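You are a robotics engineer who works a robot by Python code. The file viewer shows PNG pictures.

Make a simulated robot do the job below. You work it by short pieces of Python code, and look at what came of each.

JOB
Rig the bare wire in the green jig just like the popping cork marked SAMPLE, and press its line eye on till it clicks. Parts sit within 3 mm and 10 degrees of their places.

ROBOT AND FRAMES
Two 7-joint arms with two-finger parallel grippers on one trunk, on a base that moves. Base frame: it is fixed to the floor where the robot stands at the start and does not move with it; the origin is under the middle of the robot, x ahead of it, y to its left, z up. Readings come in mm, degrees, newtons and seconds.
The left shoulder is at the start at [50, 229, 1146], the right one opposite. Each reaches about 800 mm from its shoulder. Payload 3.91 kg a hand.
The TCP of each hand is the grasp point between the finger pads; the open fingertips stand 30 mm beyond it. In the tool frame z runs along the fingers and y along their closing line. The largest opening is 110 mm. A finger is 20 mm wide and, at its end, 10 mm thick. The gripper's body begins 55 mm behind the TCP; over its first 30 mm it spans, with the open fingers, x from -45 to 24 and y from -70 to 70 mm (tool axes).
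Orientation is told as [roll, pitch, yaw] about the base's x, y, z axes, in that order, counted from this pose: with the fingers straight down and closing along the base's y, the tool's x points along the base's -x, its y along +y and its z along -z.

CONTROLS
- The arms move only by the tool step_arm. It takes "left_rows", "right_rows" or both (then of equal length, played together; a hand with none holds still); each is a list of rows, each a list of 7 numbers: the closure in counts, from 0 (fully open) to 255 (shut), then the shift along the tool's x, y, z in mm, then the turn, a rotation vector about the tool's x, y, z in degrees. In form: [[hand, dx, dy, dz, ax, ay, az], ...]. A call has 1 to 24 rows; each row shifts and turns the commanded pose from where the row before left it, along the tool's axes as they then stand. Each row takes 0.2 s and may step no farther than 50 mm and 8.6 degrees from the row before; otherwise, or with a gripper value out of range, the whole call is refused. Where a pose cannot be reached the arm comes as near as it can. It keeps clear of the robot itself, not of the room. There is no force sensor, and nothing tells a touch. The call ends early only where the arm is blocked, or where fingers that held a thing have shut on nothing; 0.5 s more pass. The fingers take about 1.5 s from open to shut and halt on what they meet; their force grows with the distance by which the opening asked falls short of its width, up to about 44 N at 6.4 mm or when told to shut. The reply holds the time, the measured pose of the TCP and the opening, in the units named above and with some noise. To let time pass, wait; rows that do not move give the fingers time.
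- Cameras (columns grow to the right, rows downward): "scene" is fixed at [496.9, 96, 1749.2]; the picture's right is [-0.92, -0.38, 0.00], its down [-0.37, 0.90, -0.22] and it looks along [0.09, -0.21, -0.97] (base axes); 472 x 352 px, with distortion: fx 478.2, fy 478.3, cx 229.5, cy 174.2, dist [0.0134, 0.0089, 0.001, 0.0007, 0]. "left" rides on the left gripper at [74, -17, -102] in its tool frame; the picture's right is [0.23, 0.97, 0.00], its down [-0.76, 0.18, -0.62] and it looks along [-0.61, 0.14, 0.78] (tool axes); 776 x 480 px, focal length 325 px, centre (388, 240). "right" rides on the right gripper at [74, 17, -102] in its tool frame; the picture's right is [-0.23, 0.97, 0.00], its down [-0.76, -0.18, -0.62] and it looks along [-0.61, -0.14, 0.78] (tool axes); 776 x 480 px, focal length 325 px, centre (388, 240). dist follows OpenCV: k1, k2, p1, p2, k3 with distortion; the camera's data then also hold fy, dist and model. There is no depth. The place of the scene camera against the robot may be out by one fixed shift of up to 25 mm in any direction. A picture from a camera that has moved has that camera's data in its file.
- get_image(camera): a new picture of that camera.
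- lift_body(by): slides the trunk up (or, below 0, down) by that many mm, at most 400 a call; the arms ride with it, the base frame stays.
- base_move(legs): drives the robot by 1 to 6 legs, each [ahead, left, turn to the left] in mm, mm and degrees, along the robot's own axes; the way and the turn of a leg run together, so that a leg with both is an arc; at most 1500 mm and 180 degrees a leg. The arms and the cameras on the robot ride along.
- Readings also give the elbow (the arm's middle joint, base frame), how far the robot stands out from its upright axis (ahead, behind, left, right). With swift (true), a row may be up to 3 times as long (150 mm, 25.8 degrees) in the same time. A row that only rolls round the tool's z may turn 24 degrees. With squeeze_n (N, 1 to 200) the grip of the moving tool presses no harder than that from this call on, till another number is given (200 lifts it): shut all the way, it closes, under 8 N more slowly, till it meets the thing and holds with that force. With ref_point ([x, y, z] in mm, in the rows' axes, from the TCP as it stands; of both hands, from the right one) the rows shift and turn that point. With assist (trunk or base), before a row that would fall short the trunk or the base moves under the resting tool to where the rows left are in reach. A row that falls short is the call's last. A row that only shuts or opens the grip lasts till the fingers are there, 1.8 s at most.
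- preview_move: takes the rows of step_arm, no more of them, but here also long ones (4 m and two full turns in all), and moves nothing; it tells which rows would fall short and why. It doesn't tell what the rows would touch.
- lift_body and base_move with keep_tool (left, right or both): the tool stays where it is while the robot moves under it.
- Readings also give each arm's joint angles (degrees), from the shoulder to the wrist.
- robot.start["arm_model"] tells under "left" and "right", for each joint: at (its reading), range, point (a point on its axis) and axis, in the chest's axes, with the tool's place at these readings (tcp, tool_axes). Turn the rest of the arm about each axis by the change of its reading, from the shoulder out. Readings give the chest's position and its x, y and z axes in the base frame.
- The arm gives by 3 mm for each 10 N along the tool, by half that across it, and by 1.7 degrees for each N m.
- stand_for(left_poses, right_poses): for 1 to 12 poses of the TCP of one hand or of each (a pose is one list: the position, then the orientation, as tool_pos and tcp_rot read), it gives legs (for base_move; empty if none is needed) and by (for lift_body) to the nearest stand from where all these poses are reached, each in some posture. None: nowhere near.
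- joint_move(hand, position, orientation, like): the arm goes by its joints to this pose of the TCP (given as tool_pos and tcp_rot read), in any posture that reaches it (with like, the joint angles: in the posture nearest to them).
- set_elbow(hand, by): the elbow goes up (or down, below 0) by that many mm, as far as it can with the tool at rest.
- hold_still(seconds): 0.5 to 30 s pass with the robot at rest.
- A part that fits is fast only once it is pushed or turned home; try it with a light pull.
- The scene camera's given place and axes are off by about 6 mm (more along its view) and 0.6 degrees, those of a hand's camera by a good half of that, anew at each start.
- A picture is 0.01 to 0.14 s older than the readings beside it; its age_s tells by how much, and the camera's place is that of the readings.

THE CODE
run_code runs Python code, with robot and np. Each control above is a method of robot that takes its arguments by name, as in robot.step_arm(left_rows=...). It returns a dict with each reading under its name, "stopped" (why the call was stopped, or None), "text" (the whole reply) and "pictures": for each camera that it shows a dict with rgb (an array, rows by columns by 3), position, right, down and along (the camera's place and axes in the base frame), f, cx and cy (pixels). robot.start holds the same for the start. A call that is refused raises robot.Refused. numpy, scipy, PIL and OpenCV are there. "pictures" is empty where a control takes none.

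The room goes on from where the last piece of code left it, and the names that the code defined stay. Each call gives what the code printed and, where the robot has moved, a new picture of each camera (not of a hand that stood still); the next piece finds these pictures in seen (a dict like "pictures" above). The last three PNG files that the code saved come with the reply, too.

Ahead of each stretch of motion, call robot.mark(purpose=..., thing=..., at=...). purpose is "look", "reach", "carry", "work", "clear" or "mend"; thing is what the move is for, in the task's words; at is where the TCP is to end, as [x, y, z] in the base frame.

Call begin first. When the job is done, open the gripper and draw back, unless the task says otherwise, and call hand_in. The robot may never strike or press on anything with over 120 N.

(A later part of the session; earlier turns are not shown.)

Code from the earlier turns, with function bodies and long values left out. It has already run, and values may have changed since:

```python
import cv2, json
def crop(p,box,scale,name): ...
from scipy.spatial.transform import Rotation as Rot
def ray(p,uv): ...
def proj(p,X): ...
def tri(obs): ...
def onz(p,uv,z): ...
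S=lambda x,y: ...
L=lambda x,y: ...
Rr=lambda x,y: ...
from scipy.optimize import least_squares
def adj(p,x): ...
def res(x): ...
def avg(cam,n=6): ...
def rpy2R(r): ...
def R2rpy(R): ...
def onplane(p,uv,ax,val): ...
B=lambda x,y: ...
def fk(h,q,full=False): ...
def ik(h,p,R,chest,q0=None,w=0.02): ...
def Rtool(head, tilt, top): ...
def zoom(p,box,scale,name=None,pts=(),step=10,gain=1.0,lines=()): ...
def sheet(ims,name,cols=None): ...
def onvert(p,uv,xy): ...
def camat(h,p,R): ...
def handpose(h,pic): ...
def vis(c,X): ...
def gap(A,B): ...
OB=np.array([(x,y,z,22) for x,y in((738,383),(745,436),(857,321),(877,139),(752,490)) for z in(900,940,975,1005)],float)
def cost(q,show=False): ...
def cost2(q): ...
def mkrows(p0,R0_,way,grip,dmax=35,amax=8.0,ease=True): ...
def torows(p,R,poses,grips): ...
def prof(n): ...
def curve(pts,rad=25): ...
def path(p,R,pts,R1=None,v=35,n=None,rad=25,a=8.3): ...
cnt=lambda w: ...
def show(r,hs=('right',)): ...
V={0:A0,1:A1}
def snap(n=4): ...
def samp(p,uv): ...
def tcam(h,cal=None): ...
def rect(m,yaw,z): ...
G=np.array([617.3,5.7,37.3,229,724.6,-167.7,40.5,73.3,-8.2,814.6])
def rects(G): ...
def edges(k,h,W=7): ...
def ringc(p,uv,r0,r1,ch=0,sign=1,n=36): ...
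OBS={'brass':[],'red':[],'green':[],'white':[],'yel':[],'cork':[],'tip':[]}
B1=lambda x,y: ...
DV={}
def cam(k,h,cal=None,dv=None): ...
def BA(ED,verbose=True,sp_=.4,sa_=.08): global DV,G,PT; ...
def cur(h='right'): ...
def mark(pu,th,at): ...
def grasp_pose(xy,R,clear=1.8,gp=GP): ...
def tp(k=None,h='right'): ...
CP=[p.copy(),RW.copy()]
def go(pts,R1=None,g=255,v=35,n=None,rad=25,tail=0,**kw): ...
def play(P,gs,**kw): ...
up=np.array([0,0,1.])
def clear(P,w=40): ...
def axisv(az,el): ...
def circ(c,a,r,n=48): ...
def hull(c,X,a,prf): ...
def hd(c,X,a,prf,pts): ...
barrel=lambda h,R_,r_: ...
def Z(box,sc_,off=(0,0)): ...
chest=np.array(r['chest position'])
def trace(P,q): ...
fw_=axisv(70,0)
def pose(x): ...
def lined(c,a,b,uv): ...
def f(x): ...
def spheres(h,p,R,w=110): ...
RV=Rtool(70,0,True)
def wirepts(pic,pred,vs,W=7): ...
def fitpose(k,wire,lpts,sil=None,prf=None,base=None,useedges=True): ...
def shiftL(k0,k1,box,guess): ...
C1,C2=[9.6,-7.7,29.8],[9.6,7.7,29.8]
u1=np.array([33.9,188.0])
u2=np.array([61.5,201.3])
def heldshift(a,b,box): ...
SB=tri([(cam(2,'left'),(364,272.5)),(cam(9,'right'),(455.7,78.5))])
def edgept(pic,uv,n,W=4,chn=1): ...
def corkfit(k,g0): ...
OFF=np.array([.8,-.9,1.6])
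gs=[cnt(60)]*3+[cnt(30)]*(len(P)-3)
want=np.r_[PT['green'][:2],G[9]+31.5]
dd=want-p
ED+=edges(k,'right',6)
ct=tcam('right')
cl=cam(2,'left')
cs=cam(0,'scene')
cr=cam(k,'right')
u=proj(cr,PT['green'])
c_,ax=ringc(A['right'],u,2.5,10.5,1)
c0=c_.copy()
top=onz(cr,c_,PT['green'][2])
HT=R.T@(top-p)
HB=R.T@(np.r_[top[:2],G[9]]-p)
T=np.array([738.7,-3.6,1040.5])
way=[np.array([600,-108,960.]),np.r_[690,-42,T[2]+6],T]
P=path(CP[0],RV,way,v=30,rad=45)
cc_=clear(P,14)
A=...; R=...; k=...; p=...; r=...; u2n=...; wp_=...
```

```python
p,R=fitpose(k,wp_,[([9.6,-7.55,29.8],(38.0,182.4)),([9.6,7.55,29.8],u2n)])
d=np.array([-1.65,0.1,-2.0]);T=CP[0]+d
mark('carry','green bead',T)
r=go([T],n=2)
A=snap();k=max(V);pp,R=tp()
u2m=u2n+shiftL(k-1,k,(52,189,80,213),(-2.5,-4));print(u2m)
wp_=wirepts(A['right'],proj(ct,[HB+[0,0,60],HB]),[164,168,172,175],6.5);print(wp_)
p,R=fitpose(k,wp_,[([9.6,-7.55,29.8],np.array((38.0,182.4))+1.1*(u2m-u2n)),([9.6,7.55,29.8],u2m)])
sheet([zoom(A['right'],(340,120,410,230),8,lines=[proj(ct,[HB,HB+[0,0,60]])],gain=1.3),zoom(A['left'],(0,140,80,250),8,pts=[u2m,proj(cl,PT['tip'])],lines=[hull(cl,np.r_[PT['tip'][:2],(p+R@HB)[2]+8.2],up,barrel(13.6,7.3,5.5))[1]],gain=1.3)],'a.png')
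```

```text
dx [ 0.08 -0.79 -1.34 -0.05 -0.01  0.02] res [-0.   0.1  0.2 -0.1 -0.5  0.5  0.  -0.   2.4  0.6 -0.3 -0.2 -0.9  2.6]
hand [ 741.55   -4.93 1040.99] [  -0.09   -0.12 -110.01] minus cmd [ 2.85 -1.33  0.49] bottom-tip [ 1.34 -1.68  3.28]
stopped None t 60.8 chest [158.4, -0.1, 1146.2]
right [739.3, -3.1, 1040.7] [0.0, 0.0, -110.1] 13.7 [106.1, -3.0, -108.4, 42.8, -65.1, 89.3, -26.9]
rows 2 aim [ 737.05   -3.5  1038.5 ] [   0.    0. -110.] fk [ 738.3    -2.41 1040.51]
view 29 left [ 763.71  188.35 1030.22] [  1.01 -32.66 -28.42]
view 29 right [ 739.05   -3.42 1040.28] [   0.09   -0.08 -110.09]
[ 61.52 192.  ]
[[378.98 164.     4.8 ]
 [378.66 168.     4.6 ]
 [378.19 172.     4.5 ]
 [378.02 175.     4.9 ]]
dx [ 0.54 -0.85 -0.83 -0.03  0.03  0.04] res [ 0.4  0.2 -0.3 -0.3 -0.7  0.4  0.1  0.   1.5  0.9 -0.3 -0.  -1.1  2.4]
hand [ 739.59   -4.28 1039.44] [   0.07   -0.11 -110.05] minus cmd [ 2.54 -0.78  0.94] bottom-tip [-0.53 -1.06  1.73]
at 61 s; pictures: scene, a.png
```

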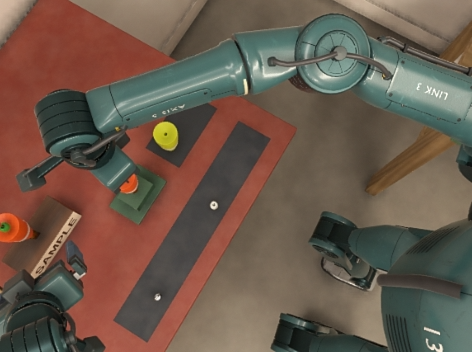

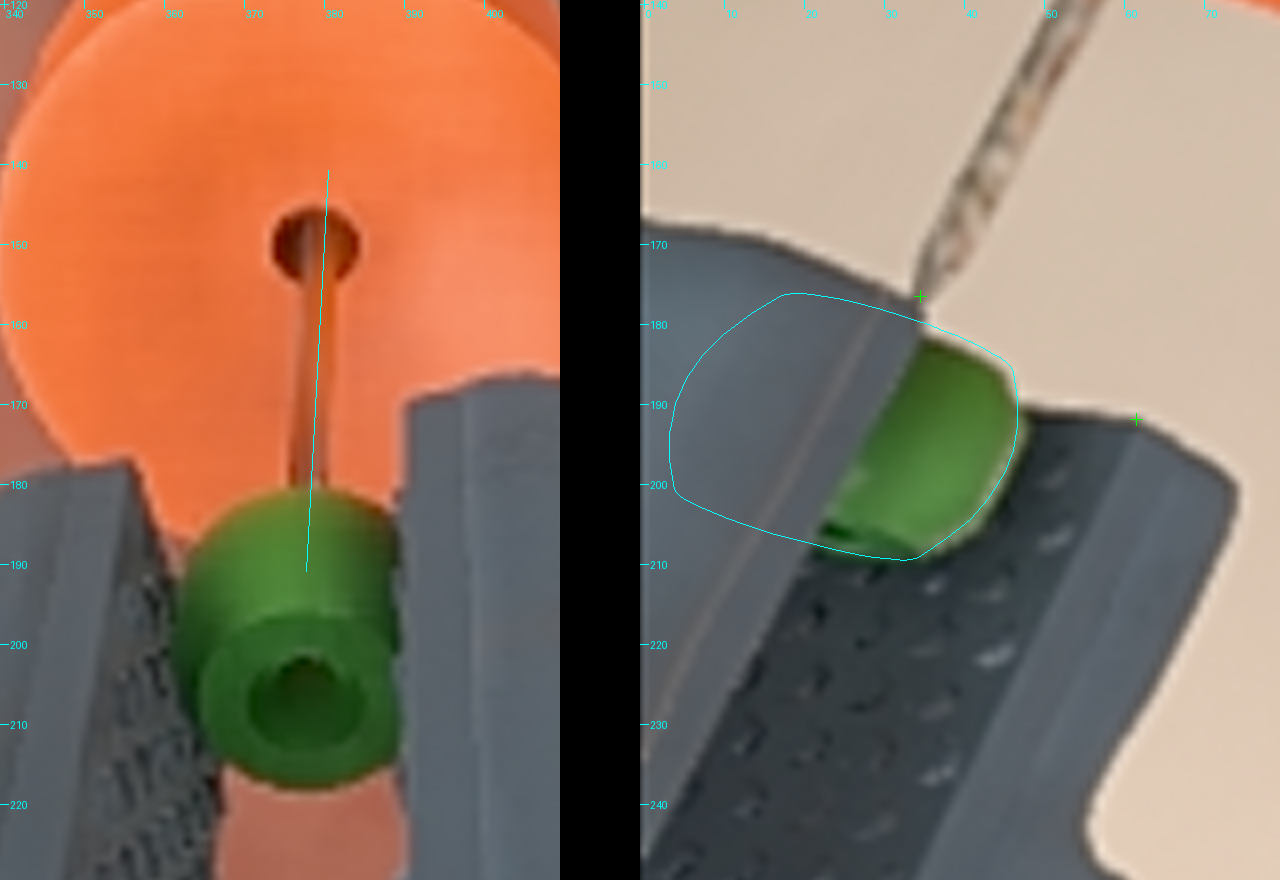

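```python
mark('carry','green bead',CP[0]-34*up)
r=go([CP[0]+[.1,.5,-8.5]],v=3.5)
A=snap();k=max(V);sh=heldshift(V[k-1]['right'],A['right'],(362,176,388,224));print(sh)
if np.abs(sh).max()<=.5 and r['right_tool_pos'][2]<CP[0][2]+4.5:
    r=go([CP[0]-25*up],v=8)
    A=snap();k=max(V)
sheet([zoom(A['right'],(330,130,420,260),7,gain=1.1),zoom(A['left'],(10,80,120,210),7,gain=1.1)],'a.png')
sheet([zoom(V[4]['right'],(75,105,165,165),8,gain=1.4),zoom(V[14]['right'],(225,0,315,60),8,gain=1.4),zoom(V[5]['right'],(205,201,250,231),16,gain=1.4),zoom(V[12]['right'],(238,274,283,304),16,gain=1.4)],'b.png',2)
```

```text
stopped None t 61.9 chest [158.4, -0.1, 1146.2]
right [738.4, -2.6, 1031.6] [0.0, 0.0, -110.1] 13.7 [105.4, -2.8, -108.6, 43.5, -65.5, 88.3, -26.4]
rows 4 aim [ 737.15   -3.   1030.  ] [   0.    0. -110.] fk [ 738.42   -1.71 1032.05]
view 30 left [ 763.72  188.37 1030.23] [  1.01 -32.66 -28.41]
view 30 right [ 739.19   -3.4  1031.46] [   0.02    0.03 -110.1 ]
[0. 0.]
stopped None t 63.2 chest [158.5, -0.0, 1146.2]
right [739.4, -2.6, 1007.3] [0.0, 0.0, -110.1] 13.7 [103.3, -2.2, -109.4, 45.1, -66.6, 85.8, -25.7]
rows 5 aim [ 737.15   -3.   1005.  ] [   0.    0. -110.] fk [ 738.8    -2.62 1007.04]
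view 31 left [ 763.81  188.36 1030.12] [  1.01 -32.66 -28.41]
view 31 right [ 739.96   -4.16 1006.07] [   0.07    0.09 -110.05]
at 63 s; pictures: scene, right, a.png, b.png
```

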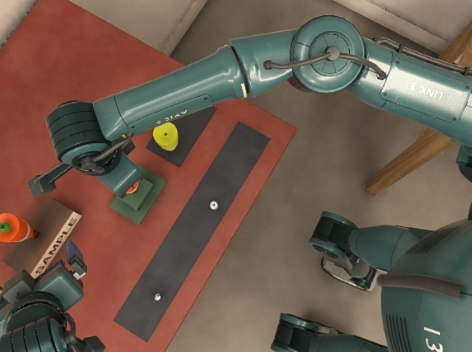

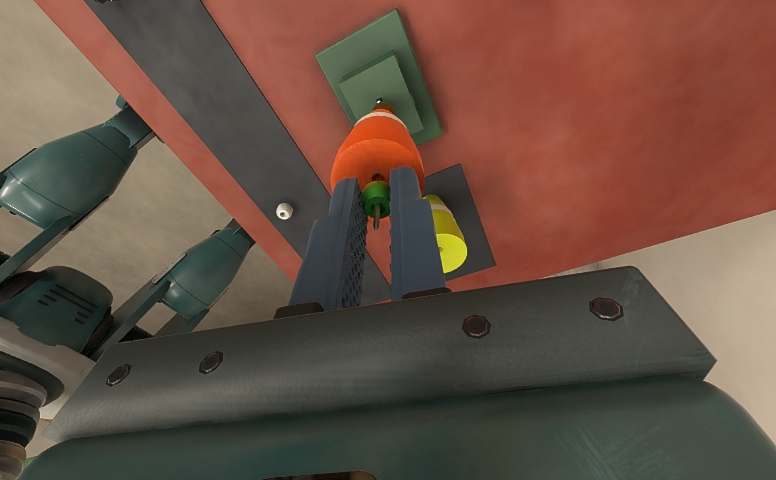

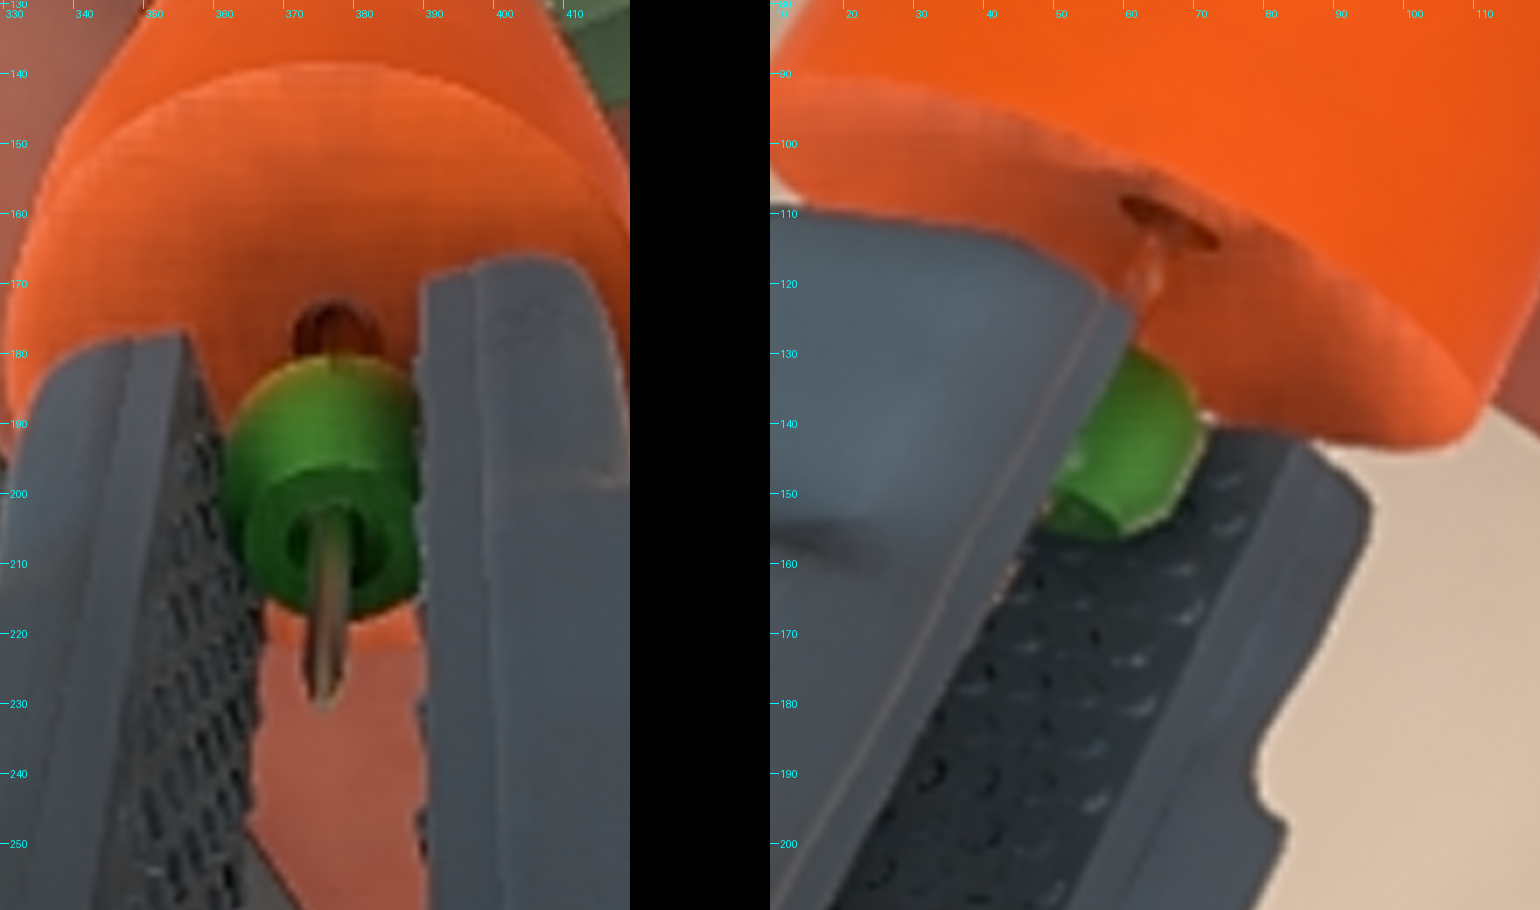

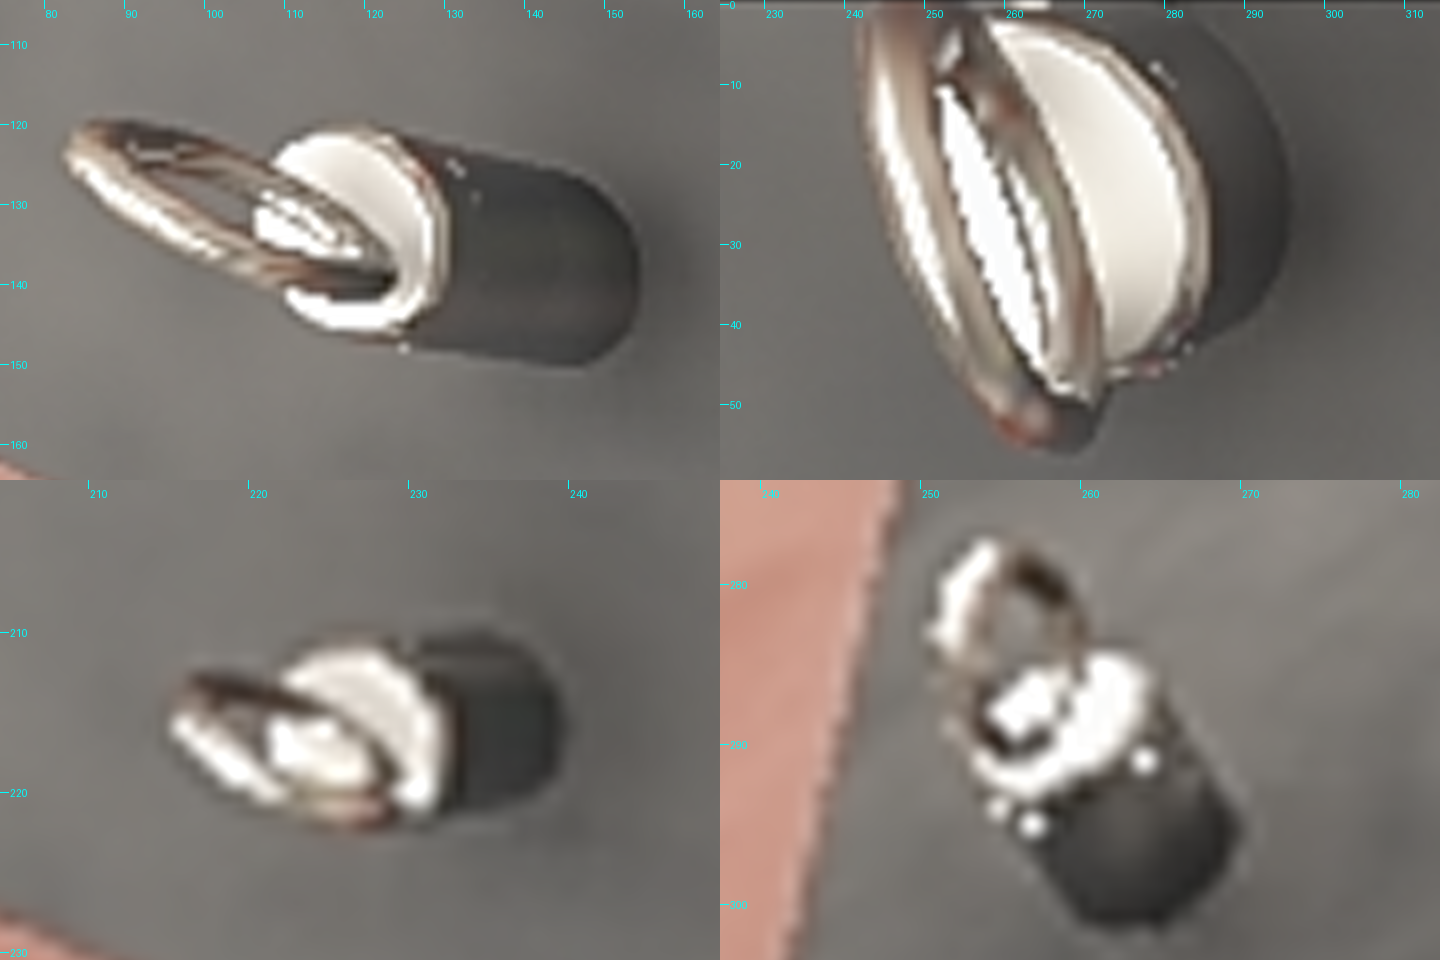

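```python
c4,c14=cam(4,'right'),cam(14,'right')
z4=Z((75,105),8);z14=Z((225,0),8,(720,0))
b4=z4([(440,138),(540,163),(610,200),(641,270),(620,340),(570,368),(450,356)]);t4=z4([(340,127),(425,165),(449,235),(425,315),(350,338),(275,160)])
b14=z14([(1245,85),(1290,200),(1255,310)]);t14=z14([(1100,30),(1180,115),(1212,230),(1190,345),(1140,376)])
r4=z4([(100,135),(200,152),(300,200),(370,280),(250,262),(150,215),(85,160)]);r14=z14([(900,60),(915,220),(985,380),(1060,425),(1080,330),(1040,170),(975,60)])
def ringpts(X,yaw,Rr): 
    t=np.linspace(0,2*np.pi,400)[:,None];return X+Rr*(axisv(yaw,0)*np.cos(t)+up*np.sin(t))
def f(x):
    X=np.r_[x[:2],G[9]];pf=[(0,x[2]),(x[3],x[2])];rp=ringpts(X+x[4]*up,x[6],x[5])
    dist=lambda c,P:np.linalg.norm(proj(c,rp)[None]-P[:,None],axis=2).min(1)
    return np.r_[hd(c4,X,up,pf,b4),hd(c4,X,up,pf[1:],t4),hd(c14,X,up,pf,b14),hd(c14,X,up,pf[1:],t14),dist(c4,r4),dist(c14,r14)]
o=least_squares(f,[621,158,6,14,20,6.5,85],diff_step=1e-4);print(o.x,np.abs(o.fun).max());EYE=o.x.copy()
LEFTS=spheres('left',*V[31]['left']['hp']);qR=np.array(r['right_joint angles'])
for head in(70,85):
    R_=Rtool(head,0,True);print(head,clear([(np.r_[EYE[:2],z],R_) for z in(850,865,885)],30)[2],trace([(np.r_[EYE[:2],850],R_)],qR))
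print('left cam',cl['position'],onz(cs,(96,344),1085))
sheet([zoom(V[13]['scene'],(40,200,230,352),6,pts=[proj(cs,cl['position']),proj(cs,[614,83,1062]),proj(cs,[621,158,1062])]),],'a.png')
zoom(V[9]['right'],(110,0,400,170),4,'b.png',gain=1.5,pts=[proj(cam(9,'right'),cl['position'])])
```

```text
[621.46 156.4    5.92  14.23  21.35   6.4   65.13] 1.9314655569753256
70 [12.0, 6.0, 2.0] [[  85.  -20. -108.   47.  -82.   75.   -3.    0.  491. -104. 1116.  621.  156. 1040.]]
85 [12.0, 6.0, 2.0] [[  85.  -20. -108.   47.  -82.   75.  -18.    0.  491. -104. 1116.  621.  156. 1040.]]
left cam [ 650.17  228.18 1073.95] [ 635.68  221.58 1085.  ]
at 63 s; pictures: a.png, b.png
```

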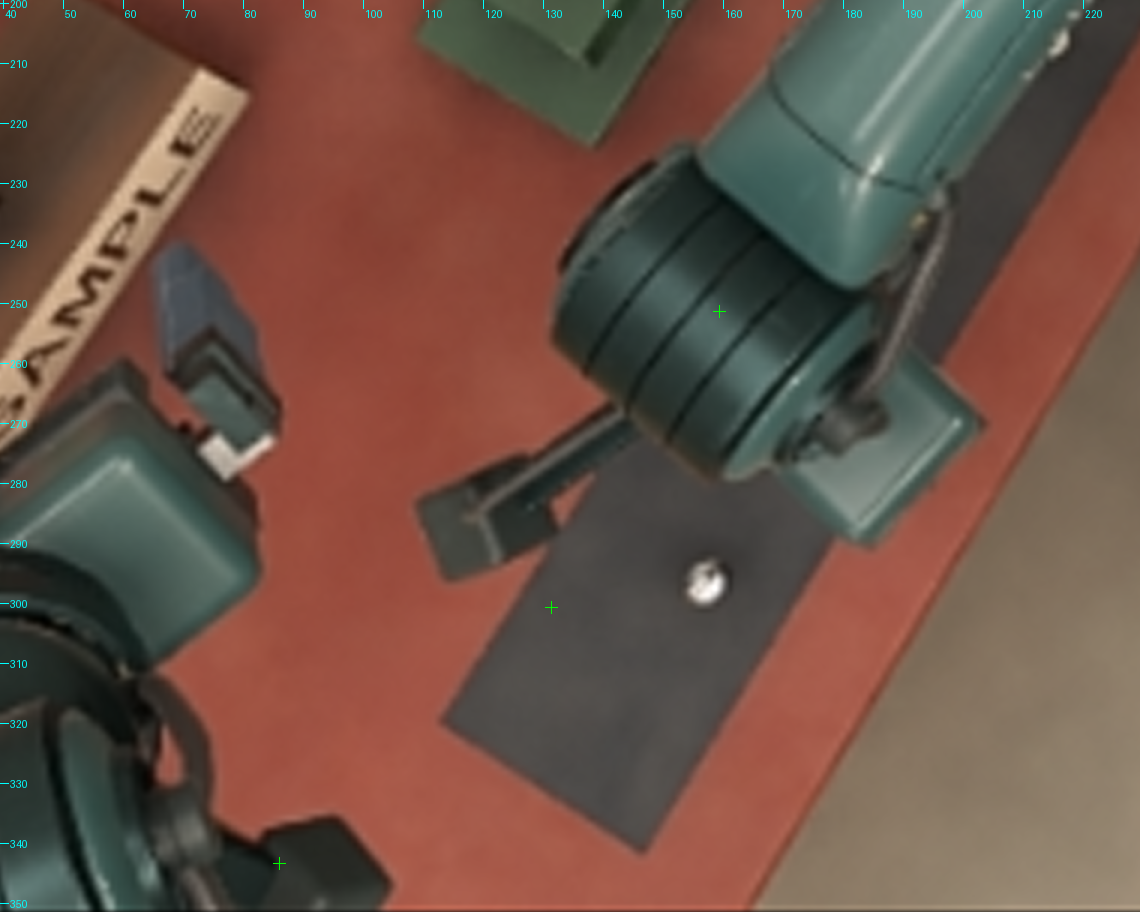

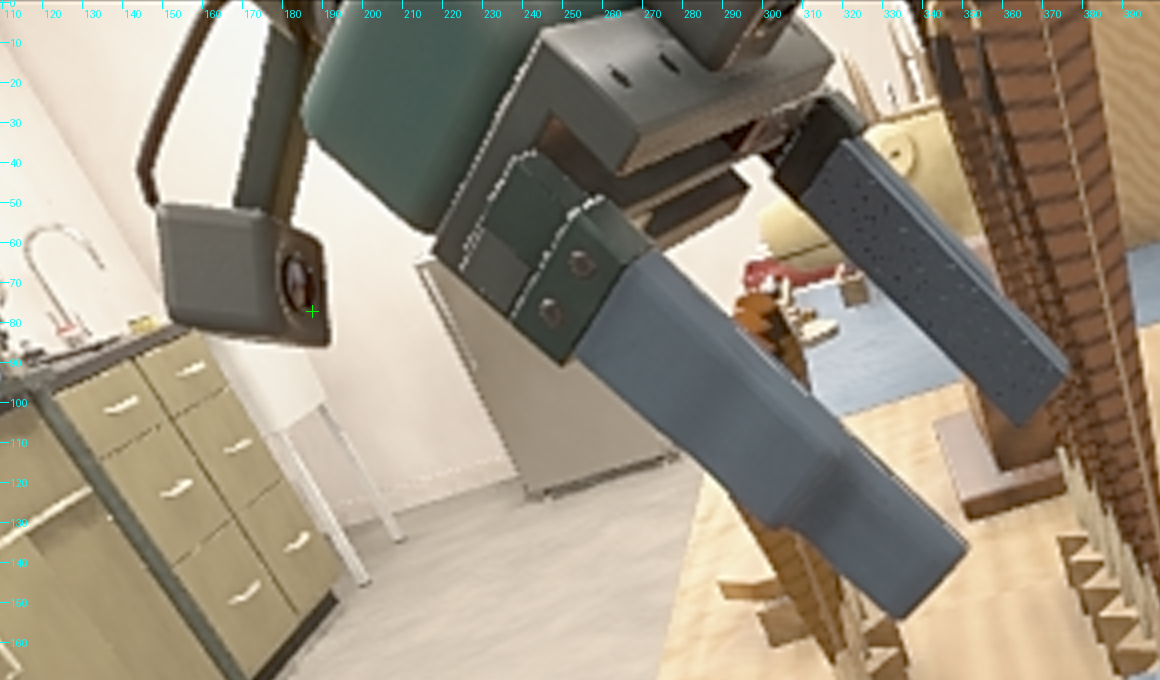

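```python
RE=Rtool(65,0,True)
pL,RL=V[31]['left']['hp'];dL=np.array([-4,45,22.])
LEFTS=spheres('left',pL+dL,RL);print('left vs feathers/sample',gap(LEFTS,np.vstack([OB,[[857,321,1050,22],[857,321,1080,22]]])))
c=dict(cl);c['position']=cl['position']+dL;print(proj(c,[PT['tip'],PT['tip']+40*up,PT['foot'],SB[0]]))
OFF=np.array([.7,-1.6,2.])
T=np.r_[EYE[:2],G[9]+30+20]-OFF
way=[CP[0]+50*up,np.array([665,25,1020.]),np.array([622,95,900.]),T+[-8,-22,6],T]
P=path(CP[0],CP[1],way,RE,v=30,rad=16)
print(len(P),clear(P,30));print(np.array([p for p,_ in P]))
PL=path(pL,RL,[pL+dL],n=6);PL+=[PL[-1]]*(len(P)-6)
print(robot.preview_move(right_rows=torows(CP[0],CP[1],P+[(T-19*up,RE)],[185]*(len(P)+1)),left_rows=torows(pL,RL,PL+[PL[-1]],[0]*(len(P)+1)))['text'])
```

```text
left vs feathers/sample 37.785631962286374
[[ 13.67 152.47]
 [-20.7  212.42]
 [107.25 -11.11]
 [316.09 245.64]]
13 [[7.0, 14.0, 5.0, 24.0, 48.0, 52.0, 45.0, 50.0, 64.0, 80.0, 99.0, 113.0, 120.0], [11.0, 37.0, 29.0, 29.0, 36.0, 43.0, 56.0, 48.0, 49.0, 60.0, 79.0, 93.0, 99.0], [99.0, 101.0, 83.0, 67.0, 55.0, 46.0, 31.0, 26.0, 29.0, 40.0, 48.0, 38.0, 31.0]]
[[ 737.15   -3.   1019.65]
 [ 734.76   -2.07 1048.37]
 [ 709.61    7.69 1041.64]
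 [ 684.73   17.34 1029.57]
 [ 663.55   28.64 1013.57]
 [ 654.14   42.68  989.69]
 [ 645.48   56.78  965.52]
 [ 636.82   70.88  941.35]
 [ 628.16   84.98  917.18]
 [ 620.44  102.59  895.34]
 [ 615.06  126.38  879.14]
 [ 616.88  147.33  869.54]
 [ 620.76  158.    866.63]]
every row is in reach
at 63 s; pictures: scene
```

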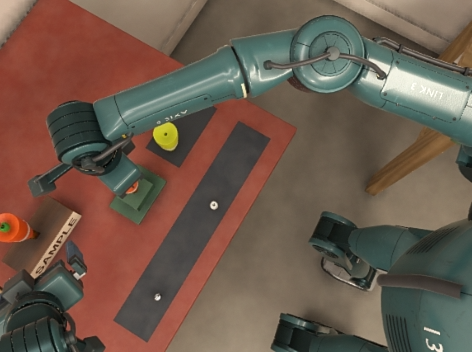

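```python
dL=np.array([-10,46,20.]);RL2=Rot.from_euler('z',-2.5,degrees=True).as_matrix()@RL
LEFTS=spheres('left',pL+dL,RL2);g1=gap(LEFTS,np.vstack([OB,[[857,321,1050,22],[857,321,1080,22]]]));print('left vs feathers/sample',g1)
c=camat('left',pL+dL,RL2);print(proj(c,[PT['tip'],PT['tip']+40*up,PT['foot'],SB[0]]),proj(camat('left',pL,RL),PT['tip']))
print(ik('left',pL+dL,RL2,chest,r['left_joint angles']))
T=np.r_[EYE[:2],G[9]+30+22]-OFF;f65=axisv(65,0)
way=[CP[0]+[0,0,47],np.array([692,8,1050.]),np.array([645,35,985.]),np.array([615,100,897.]),T-28*f65+8*up,T]
P=path(CP[0],CP[1],way,RE,v=27,rad=14);cc_=clear(P,30);print(len(P),cc_)
PL=path(pL,RL,[pL+dL],RL2,n=5);PL+=[PL[-1]]*(len(P)-5)
rowsL=torows(pL,RL,PL,[0]*len(P))
pv=robot.preview_move(right_rows=torows(CP[0],CP[1],P,[185]*len(P)),left_rows=rowsL)['text'];print(pv)
if pv.startswith('every') and g1>30 and min(cc_[2])>22 and proj(c,PT['tip'])[0]>35:
    mark('clear','green bead',CP[0])
    r=play([(CP[0],CP[1])],[cnt(30)])
    mark('reach','line eye',T)
    r=play(P,[cnt(30)]*len(P),left_rows=rowsL);print(r['left_joint angles'])
    A=snap();k=max(V);cr=cam(k,'right')
    X=np.r_[EYE[:2],G[9]];u=proj(cr,X+14*up)
    sheet([zoom(A['right'],(u[0]-35,u[1]-35,u[0]+35,u[1]+35),10,lines=[hull(cr,X,up,[(0,5.92),(14.2,5.92)])[1],proj(cr,ringpts(X+21.35*up,65,6.4))],gain=1.4),zoom(A['left'],(0,0,180,200),3.5,gain=1.1)],'a.png')
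```

```text
left vs feathers/sample 41.819605494695935
[[ 43.37 164.79]
 [ 13.42 221.52]
 [126.48   7.05]
 [326.28 248.11]] [ 33.44 170.28]
(array([  98.5 ,   50.45,  -90.86,   89.  ,  -90.52,   63.61, -170.76]), np.float64(0.001666071261515548))
15 [[7.0, 12.0, 11.0, 21.0, 33.0, 49.0, 51.0, 49.0, 52.0, 62.0, 75.0, 89.0, 106.0, 115.0, 120.0], [10.0, 33.0, 38.0, 39.0, 32.0, 34.0, 44.0, 58.0, 53.0, 52.0, 57.0, 69.0, 85.0, 94.0, 99.0], [105.0, 108.0, 97.0, 83.0, 69.0, 60.0, 57.0, 43.0, 32.0, 26.0, 30.0, 39.0, 46.0, 33.0, 26.0]]
every row is in reach
stopped None t 64.0 chest [158.4, -0.1, 1146.2]
right [739.1, -2.1, 1007.3] [0.1, 0.0, -110.1] 30.2 [103.3, -2.2, -109.4, 45.1, -66.6, 85.8, -25.7]
rows 1 aim [ 737.15   -3.   1005.  ] [   0.    0. -110.] fk [ 738.7    -2.72 1007.04]
stopped None t 67.4 chest [158.4, 0.1, 1146.3]
right [620.8, 158.4, 870.6] [0.1, -0.4, -114.8] 30.2 [91.9, -21.4, -114.9, 48.9, -71.3, 72.4, 1.6]
rows 15 aim [620.76 158.   868.63] [   0.    0. -115.] fk [620.68 157.75 871.93]
[98.5, 50.4, -90.4, 88.7, -90.4, 63.9, -170.9]
view 32 left [ 753.63  235.09 1051.66] [  0.89 -32.64 -30.74]
view 32 right [621.9  157.05 870.7 ] [   0.07   -0.09 -114.71]
at 67 s; pictures: scene, right, left, a.png
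```

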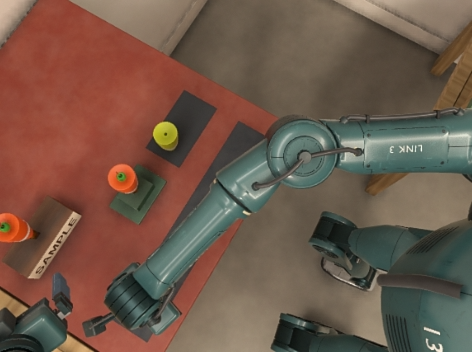

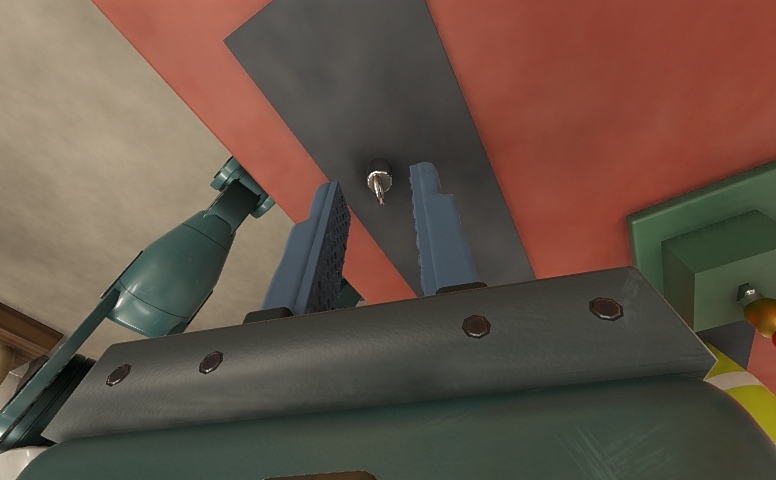

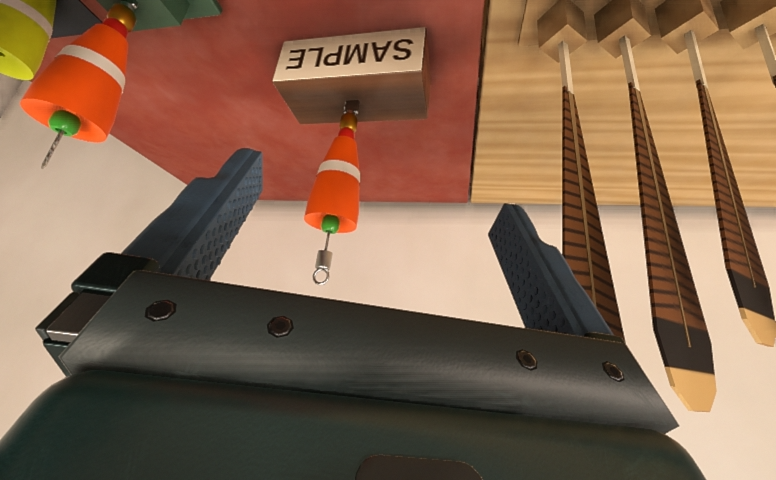

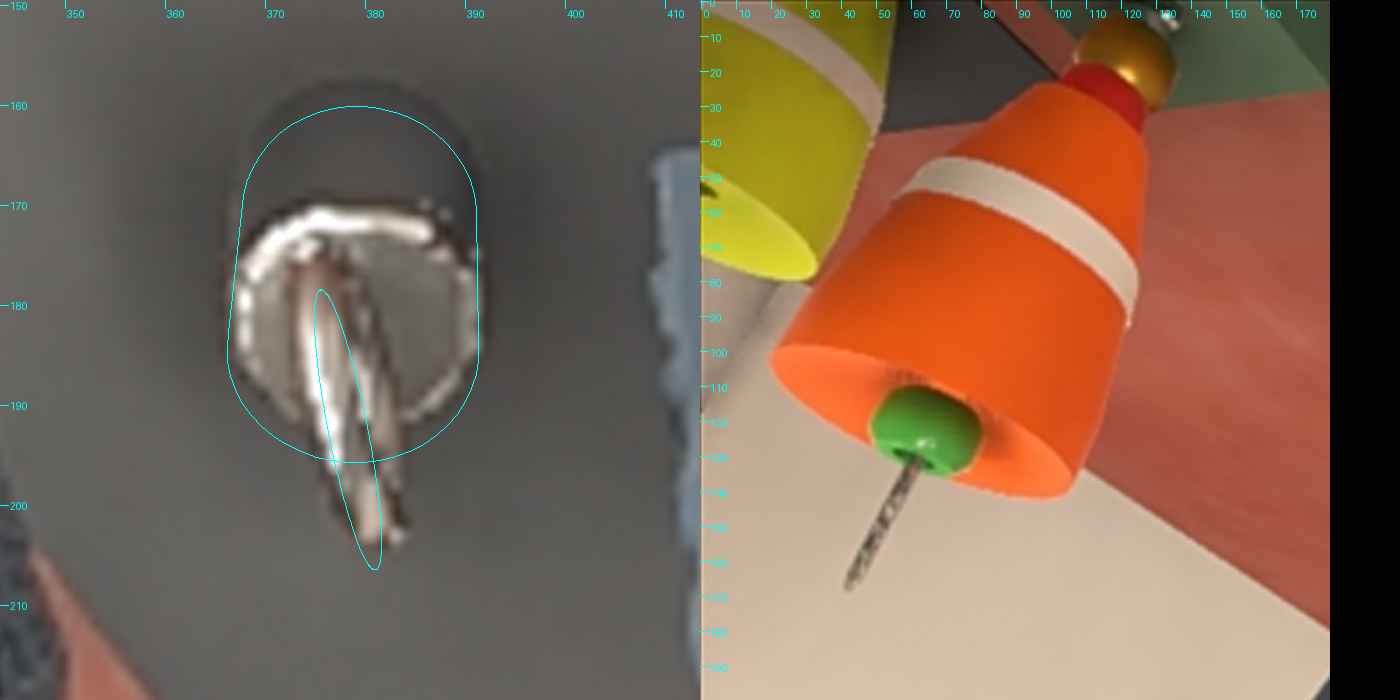

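```python
k=32
OBS['tip'].append((32,'left',np.array([41.6,167.8])))
# landmarks on the sample block tie the left camera's new place to the old one
def corner(pic,uv,w=4):
    g=cv2.cvtColor(pic['rgbf'].astype(np.float32),cv2.COLOR_RGB2GRAY)
    return cv2.cornerSubPix(g,np.array([[uv]],np.float32),(w,w),(-1,-1),(3,40,.01))[0,0].astype(float)
for nm,a,b in(('s1',(300.5,78),(273,81)),('s2',(473,71),(422.5,70)),('s3',(473.5,24),(425.5,28)),('s4',(310.5,33),(283.5,41.5))):
    OBS[nm]=[(2,'left',corner(V[2]['left'],a)),(32,'left',corner(V[32]['left'],b))];print(OBS[nm])
ED+=edges(k,'right',7);BA(ED,False,.7,.12);p,R=tp();print(G[9],p,R2rpy(R),p-CP[0],PT['tip'],DV[32,'left'])
ct=tcam('right');cl0=cam(2,'left');cl=cam(32,'left');cs=cam(0,'scene');cr=cam(k,'right')
print([np.round(proj(cl,PT[n])-OBS[n][-1][2],1) for n in('tip','s1','s2','s3','s4')])
e=onz(cr,(379.1,181.2),G[9]+14.2);print(e,EYE[:2])
want=np.r_[e[:2],G[9]+31.5];dd=want-p;dd[:2]*=.7;T=CP[0]+dd;print(dd)
if np.linalg.norm(dd[:2])<3 and -23<dd[2]<-18:
    mark('reach','line eye',want)
    P=path(CP[0],CP[1],[T],v=10);P+=[P[-1]]*2
    r=play(P,[cnt(30)]*(len(P)-1)+[255],squeeze_n=12)
    A=snap();k=max(V)
    ED+=edges(k,'right',6);BA(ED,False,.7,.12);p,R=tp();print(G[9],p,R2rpy(R),p-CP[0])
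    ct=tcam('right');cl=cam(32,'left');cs=cam(0,'scene');cr=cam(k,'right')
    X=np.r_[e[:2],G[9]]
    zoom(A['right'],(335,160,425,250),10,'a.png',lines=[hull(cr,X,up,[(0,5.92),(14.2,5.92)])[1]],gain=1.6)
```

```text
[(2, 'left', array([298.88,  77.69])), (32, 'left', array([271.84,  80.7 ]))]
[(2, 'left', array([472.66,  71.54])), (32, 'left', array([420.93,  69.86]))]
[(2, 'left', array([473.55,  23.21])), (32, 'left', array([424.64,  26.95]))]
[(2, 'left', array([310.66,  33.61])), (32, 'left', array([283.76,  41.1 ]))]
818.3970554684022 [621.21 157.12 871.06] [  -0.     -0.13 -114.64] [ 0.45 -0.88  2.43] [ 739.54   -3.72 1005.56] [ 0.27 -0.02  0.04  0.   -0.04  0.02]
[array([ 0. , -0.1]), array([-0.,  0.]), array([-0. ,  0.1]), array([-0. , -0.1]), array([0. , 0.1])]
[621.84 157.69 832.6 ] [621.46 156.4 ]
[  0.44   0.4  -21.16]
stopped None t 70.0 chest [158.2, -0.1, 1146.7]
right [621.7, 158.8, 853.0] [0.1, -0.1, -114.6] 11.4 [88.1, -21.7, -113.9, 46.8, -75.0, 72.1, 1.1]
rows 5 aim [621.21 158.4  847.46] [   0.    0. -115.] fk [621.32 157.79 851.86]
view 33 left [ 753.44  234.99 1051.8 ] [  0.9  -32.66 -30.74]
view 33 right [621.17 156.56 851.46] [   0.04    0.02 -114.59]
818.5028371373315 [621.37 156.53 850.8 ] [   0.      0.06 -114.62] [ 0.17 -1.86  3.34]
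at 70 s; pictures: scene, right, a.png
```

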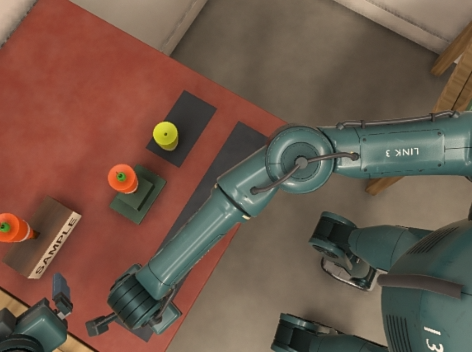

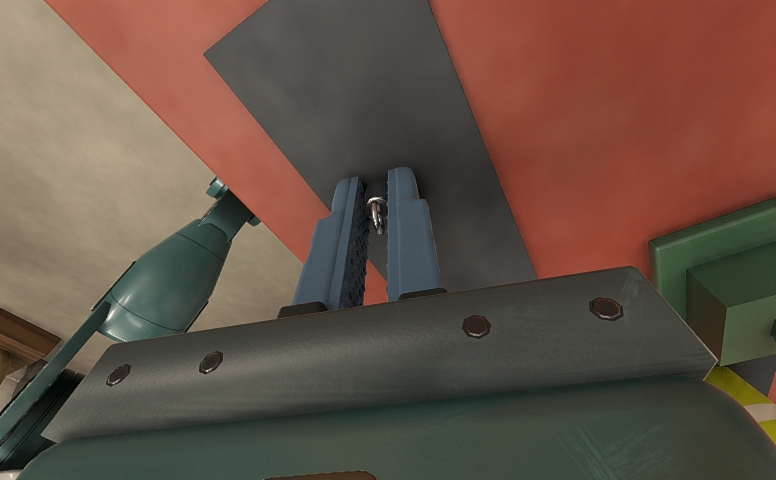

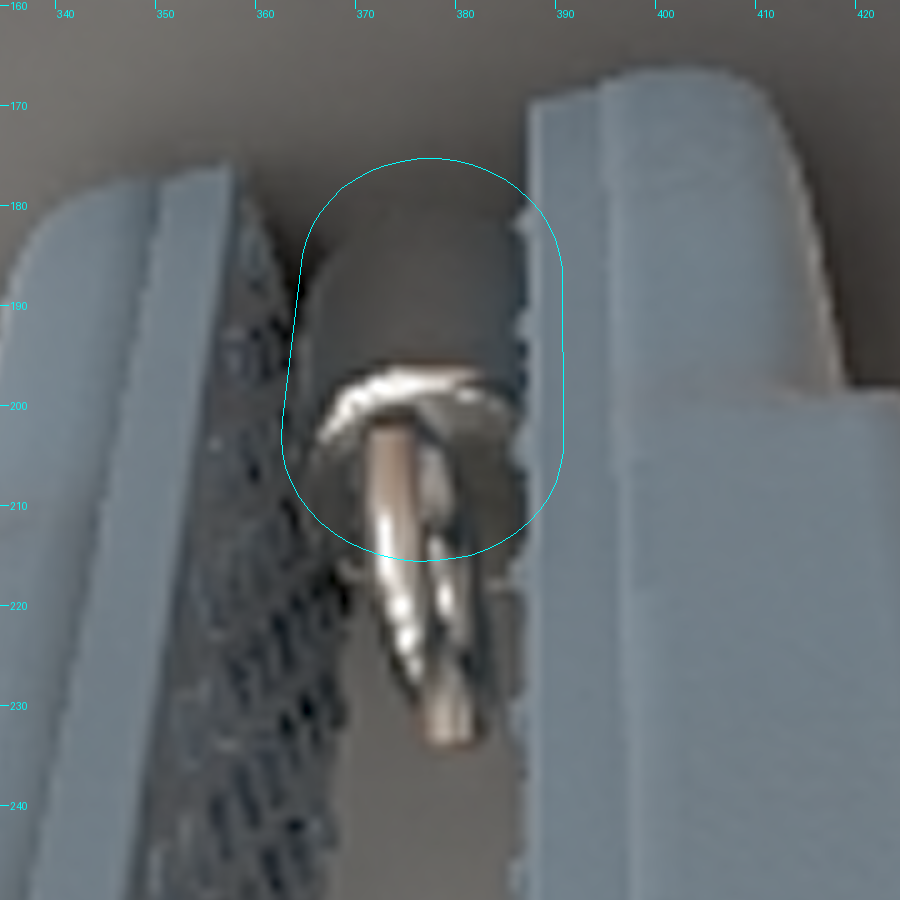

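```python
c0=np.array([376.7,207.8]);top=onz(cr,c0,G[9]+14.2);HT=R.T@(top-p);HB=R.T@(np.r_[top[:2],G[9]]-p);print(HT,HB)
RP=Rtool(82,0,True)
T=np.array([738.6,-3.8,1042.5])
start=CP[0]+[-2,-6,14]
way=[np.array([617,100,897.]),np.array([645,35,985.]),np.r_[692,5,T[2]+6],T]
LEFTS=spheres('left',*V[33]['left']['hp'])
P=path(start,CP[1],way,RP,v=28,rad=30);cc_=clear(P,12);print(cc_)
def ncc(a,b,box):
    x0,y0,x1,y1=box;g=lambda q:q['rgbf'].mean(2).astype(np.float32)
    m=cv2.matchTemplate(g(b)[y0-8:y1+8,x0-4:x1+4],g(a)[y0:y1,x0:x1],cv2.TM_CCOEFF_NORMED);j,i=np.unravel_index(m.argmax(),m.shape);return i-4,j-8,m.max()
mark('carry','line eye',T)
r=go([start],v=8)
pic=avg('right',3);sh=ncc(A['right'],pic,(365,193,386,237));print('creep',sh)
if r['stopped'] is None and sh[:2]==(0,0) and min(cc_[2])>20:
    r=go(way,RP,v=28,rad=30)
A=snap(6);k=max(V);pp,R=tp()
sheet([zoom(A['right'],(340,130,410,245),8,lines=[proj(ct,[HB,HB+[0,0,60]])],gain=1.3),zoom(A['left'],(0,140,80,232),10,pts=[proj(cl,PT['tip']),proj(cl,pp+R@HB)],gain=1.3)],'a.png')
```

```text
[-0.64 -0.56 18.1 ] [-0.66 -0.56 32.3 ]
[[108.0, 93.0, 79.0, 65.0, 53.0, 46.0, 48.0, 56.0, 48.0, 31.0, 14.0, 4.0, 7.0], [87.0, 72.0, 59.0, 51.0, 49.0, 54.0, 59.0, 46.0, 38.0, 38.0, 35.0, 31.0, 31.0], [38.0, 41.0, 34.0, 28.0, 29.0, 35.0, 47.0, 55.0, 60.0, 70.0, 82.0, 91.0, 95.0]]
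stopped None t 71.1 chest [158.4, -0.1, 1146.7]
right [620.2, 152.6, 865.0] [0.1, -0.1, -114.7] 11.3 [90.3, -19.7, -113.1, 50.8, -74.7, 72.3, 2.7]
rows 3 aim [619.21 152.4  861.46] [   0.    0. -115.] fk [619.8  152.51 864.83]
creep (np.int64(0), np.int64(0), np.float32(0.9925339))
stopped None t 74.2 chest [158.4, 0.1, 1146.7]
right [740.3, -1.7, 1045.6] [-0.3, -0.2, -97.7] 11.3 [104.3, -3.5, -103.3, 40.4, -70.0, 92.3, -39.7]
rows 13 aim [ 738.6   -3.8 1042.5] [  0.   0. -98.] fk [ 740.48   -2.39 1045.37]
view 34 left [ 753.63  235.18 1051.68] [  0.89 -32.65 -30.74]
view 34 right [ 740.87   -3.35 1045.03] [ -0.2   -0.21 -97.69]
at 74 s; pictures: scene, right, a.png
```

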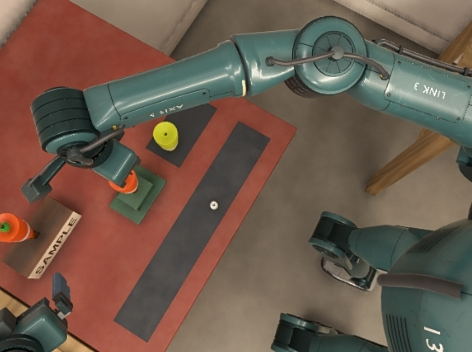

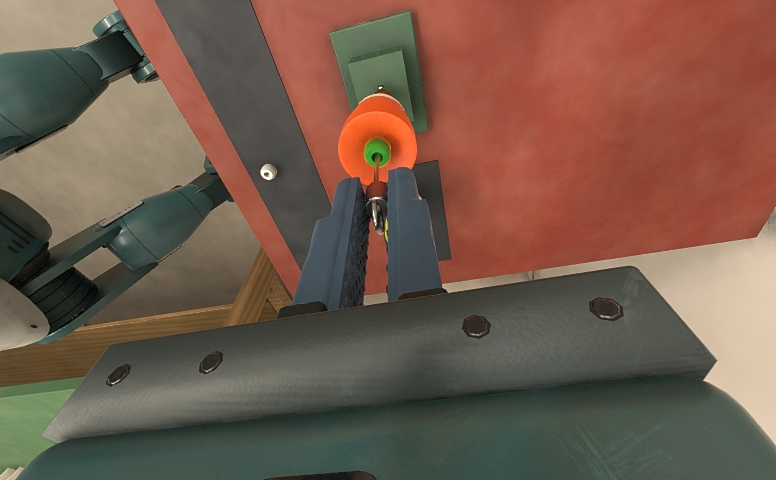

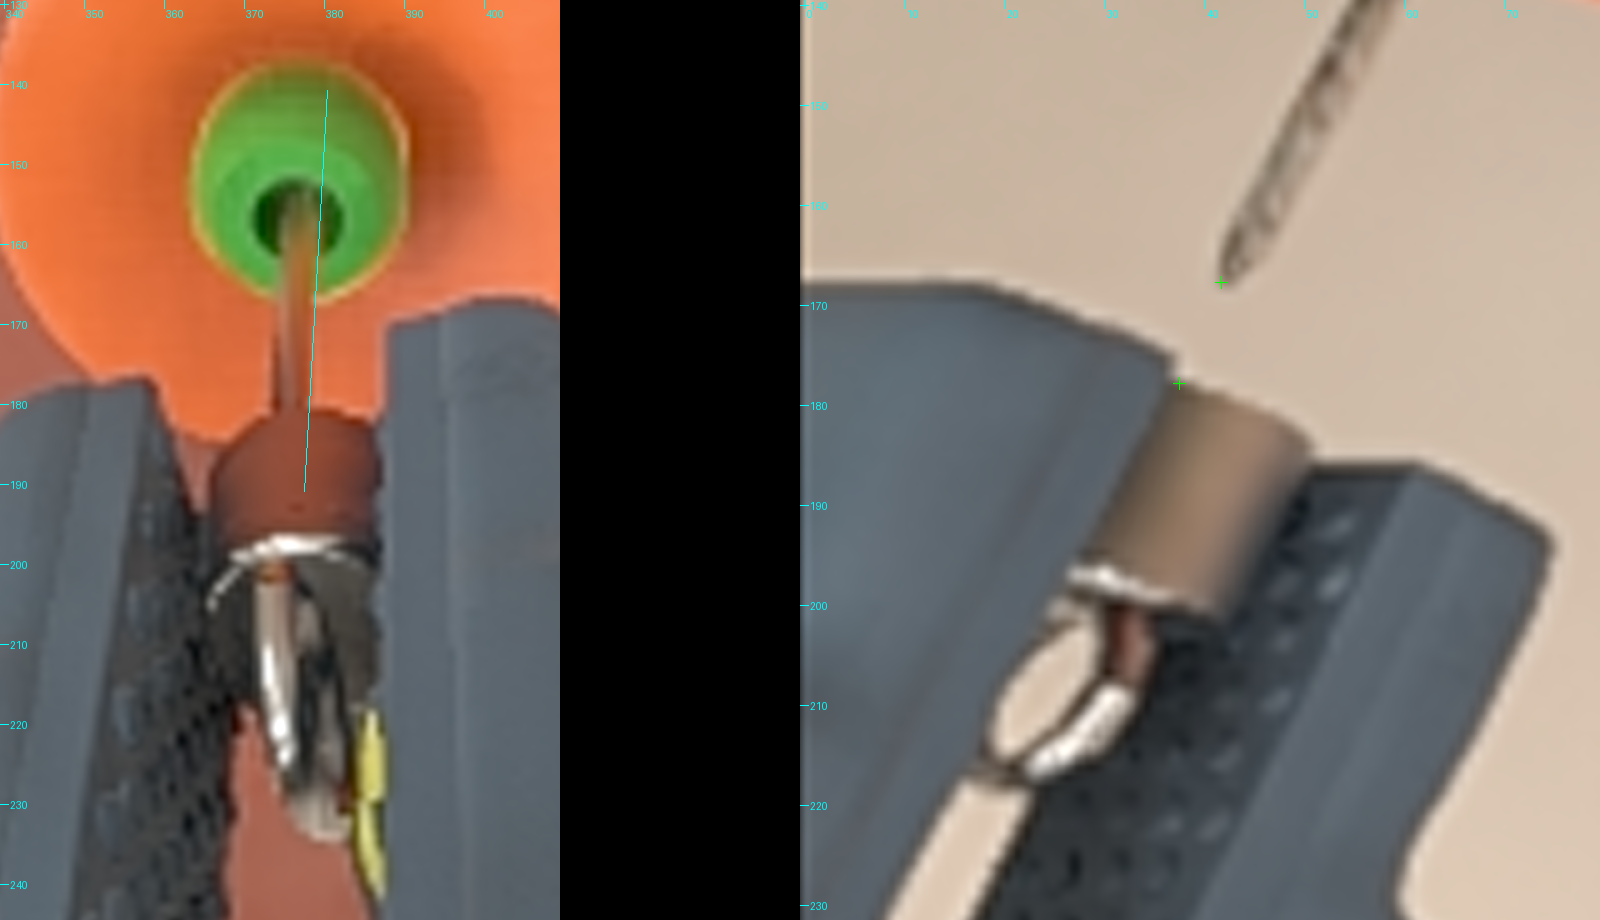

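```python
k=34
z_=Z((0,140),10,(800,0));silE=z_([(1200,388),(1260,408),(1300,432),(1302,470),(1262,540),(1230,603)])
wp_=wirepts(A['right'],proj(ct,[HB+[0,0,60],HB])-[2,0],[171,174,177],5.5);print(wp_)
E1,E2=[9.6,-6.4,29.8],[9.6,6.4,29.8];e1,e2=z_([(1178,352),(1420,463)])
p,R=fitpose(k,wp_,[(E1,e1),(E2,e2)])
fitpose(k,wp_,[(E1,e1),(E2,e2)],useedges=False)
gz=onvert(cl,(59.5,131.2),PT['tip']);print('green top',gz)
gc,ax=ringc(A['right'],(376.7,156.6),3,8,1);print(gc,ax)
def eyefit(k,wp_,silE,gc,rc):
    p0,R=V[k]['right']['hp']
    def f(x):
        b=PT['tip']+x[:3];hb=HB+x[3]*np.array([-.53,-.16,1]);p=b-R@hb;tl=lambda X:R.T@(X-p)
        return np.r_[hd(cl,b,up,[(0,5.92),(13.5,5.92)],silE)/.6,(proj(cl,b+21*up)-rc)/1.0,lined(ct,tl(PT['tip']),tl(PT['foot']),wp_[:,:2])/.5,(proj(ct,tl(np.r_[PT['tip'][:2],gz[2]]))-gc)/1.0,x[3]/1.5]
    o=least_squares(f,[.5,.5,8,.1],diff_step=1e-3);print('eye',o.x,np.round(o.fun,1),np.sqrt(np.diag(np.linalg.inv(o.jac.T@o.jac))));return o.x
rc=z_([(1068,680)])[0]
x=eyefit(k,wp_,silE,np.array([376.7,156.6]),rc)
```

```text
[[376.09 171.     4.9 ]
 [375.87 174.     5.  ]
 [375.8  177.     5.  ]]
dx [ 0.53 -0.57 -0.86 -0.03  0.11  0.06] res [-0.2 -0.2  0.1  0.4  1.1 -1.  -0.1  0.4 -0.2 -0.4  0.1]
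hand [ 741.4    -3.91 1044.17] [ -0.3   -0.25 -97.63] minus cmd [ 2.8  -0.11  1.67] bottom-tip [ 1.05 -0.91  6.25]
dx [ 0.47 -0.54 -1.05 -0.01 -0.01  0.01] res [-0.2 -0.2  0.1  0.7  0.7 -0.7 -0.4]
hand [ 741.34   -3.88 1043.98] [ -0.19  -0.21 -97.68] minus cmd [ 2.74 -0.08  1.48] bottom-tip [ 1.06 -0.86  6.06]
green top [738.95  -3.89 977.32]
[376.82 157.34] [10.91 11.82]
eye [ 1.45 -0.22  8.22 -0.28] [-0.9 -0.4 -0.6  0.1 -0.5 -0.5 -3.4  1.9  0.1  0.1  0.4  0.4  0.9 -0.2] [0.11 0.25 0.23 1.46]
at 74 s; pictures: none, as the robot has not moved
```

```python
d=np.array([-.95,.35,-5.5]);T=CP[0]+d
mark('carry','line eye',T)
r=go([T],v=3.5)
A=snap(6);k=max(V)
g0=proj(cl,PT['tip']+x[:3]+d)-proj(cl,PT['tip']+x[:3])
sE=shiftL(34,k,(28,178,52,206),g0);print(g0,sE)
wp_=wirepts(A['right'],proj(ct,[HB+[0,0,60],HB]),[174.5,176,177.5],5.5);print(wp_)
gc,ax=ringc(A['right'],(378.5,160.5),3,8,1);print(gc,ax)
x2=eyefit(k,wp_,silE+sE,gc,rc+sE)
sheet([zoom(A['right'],(340,130,410,245),8,lines=[proj(ct,[HB,HB+[0,0,60]])],gain=1.3),zoom(A['left'],(0,140,80,232),10,pts=[proj(cl,PT['tip'])],lines=[hull(cl,PT['tip']+x2[2]*up,up,[(0,5.92),(13.5,5.92)])[1]],gain=1.3)],'a.png')
```

```text
stopped None t 74.8 chest [158.4, -0.2, 1146.7]
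right [740.1, -2.3, 1038.1] [-0.1, -0.2, -97.9] 11.3 [103.9, -2.9, -103.5, 42.0, -70.3, 91.3, -38.9]
rows 2 aim [ 737.65   -3.45 1037.  ] [  0.   0. -98.] fk [ 739.25   -2.24 1038.74]
view 35 left [ 753.62  234.87 1051.66] [  0.89 -32.64 -30.75]
view 35 right [ 739.38   -4.6  1037.69] [ -0.08  -0.2  -97.61]
[ 2.36 -8.22] [ 2.17 -8.77]
[[378.39 174.5    4.1 ]
 [378.26 176.     4.4 ]
 [378.22 177.5    4.7 ]]
[378.62 161.92] [10.66 12.09]
eye [ 0.27  0.31  2.52 -0.1 ] [-1.  -0.3 -0.5 -0.  -0.6 -0.6 -3.2  1.6  0.2  0.1  0.2  0.4  0.3 -0.1] [0.11 0.25 0.23 1.47]
at 75 s; pictures: scene, right, a.png
```

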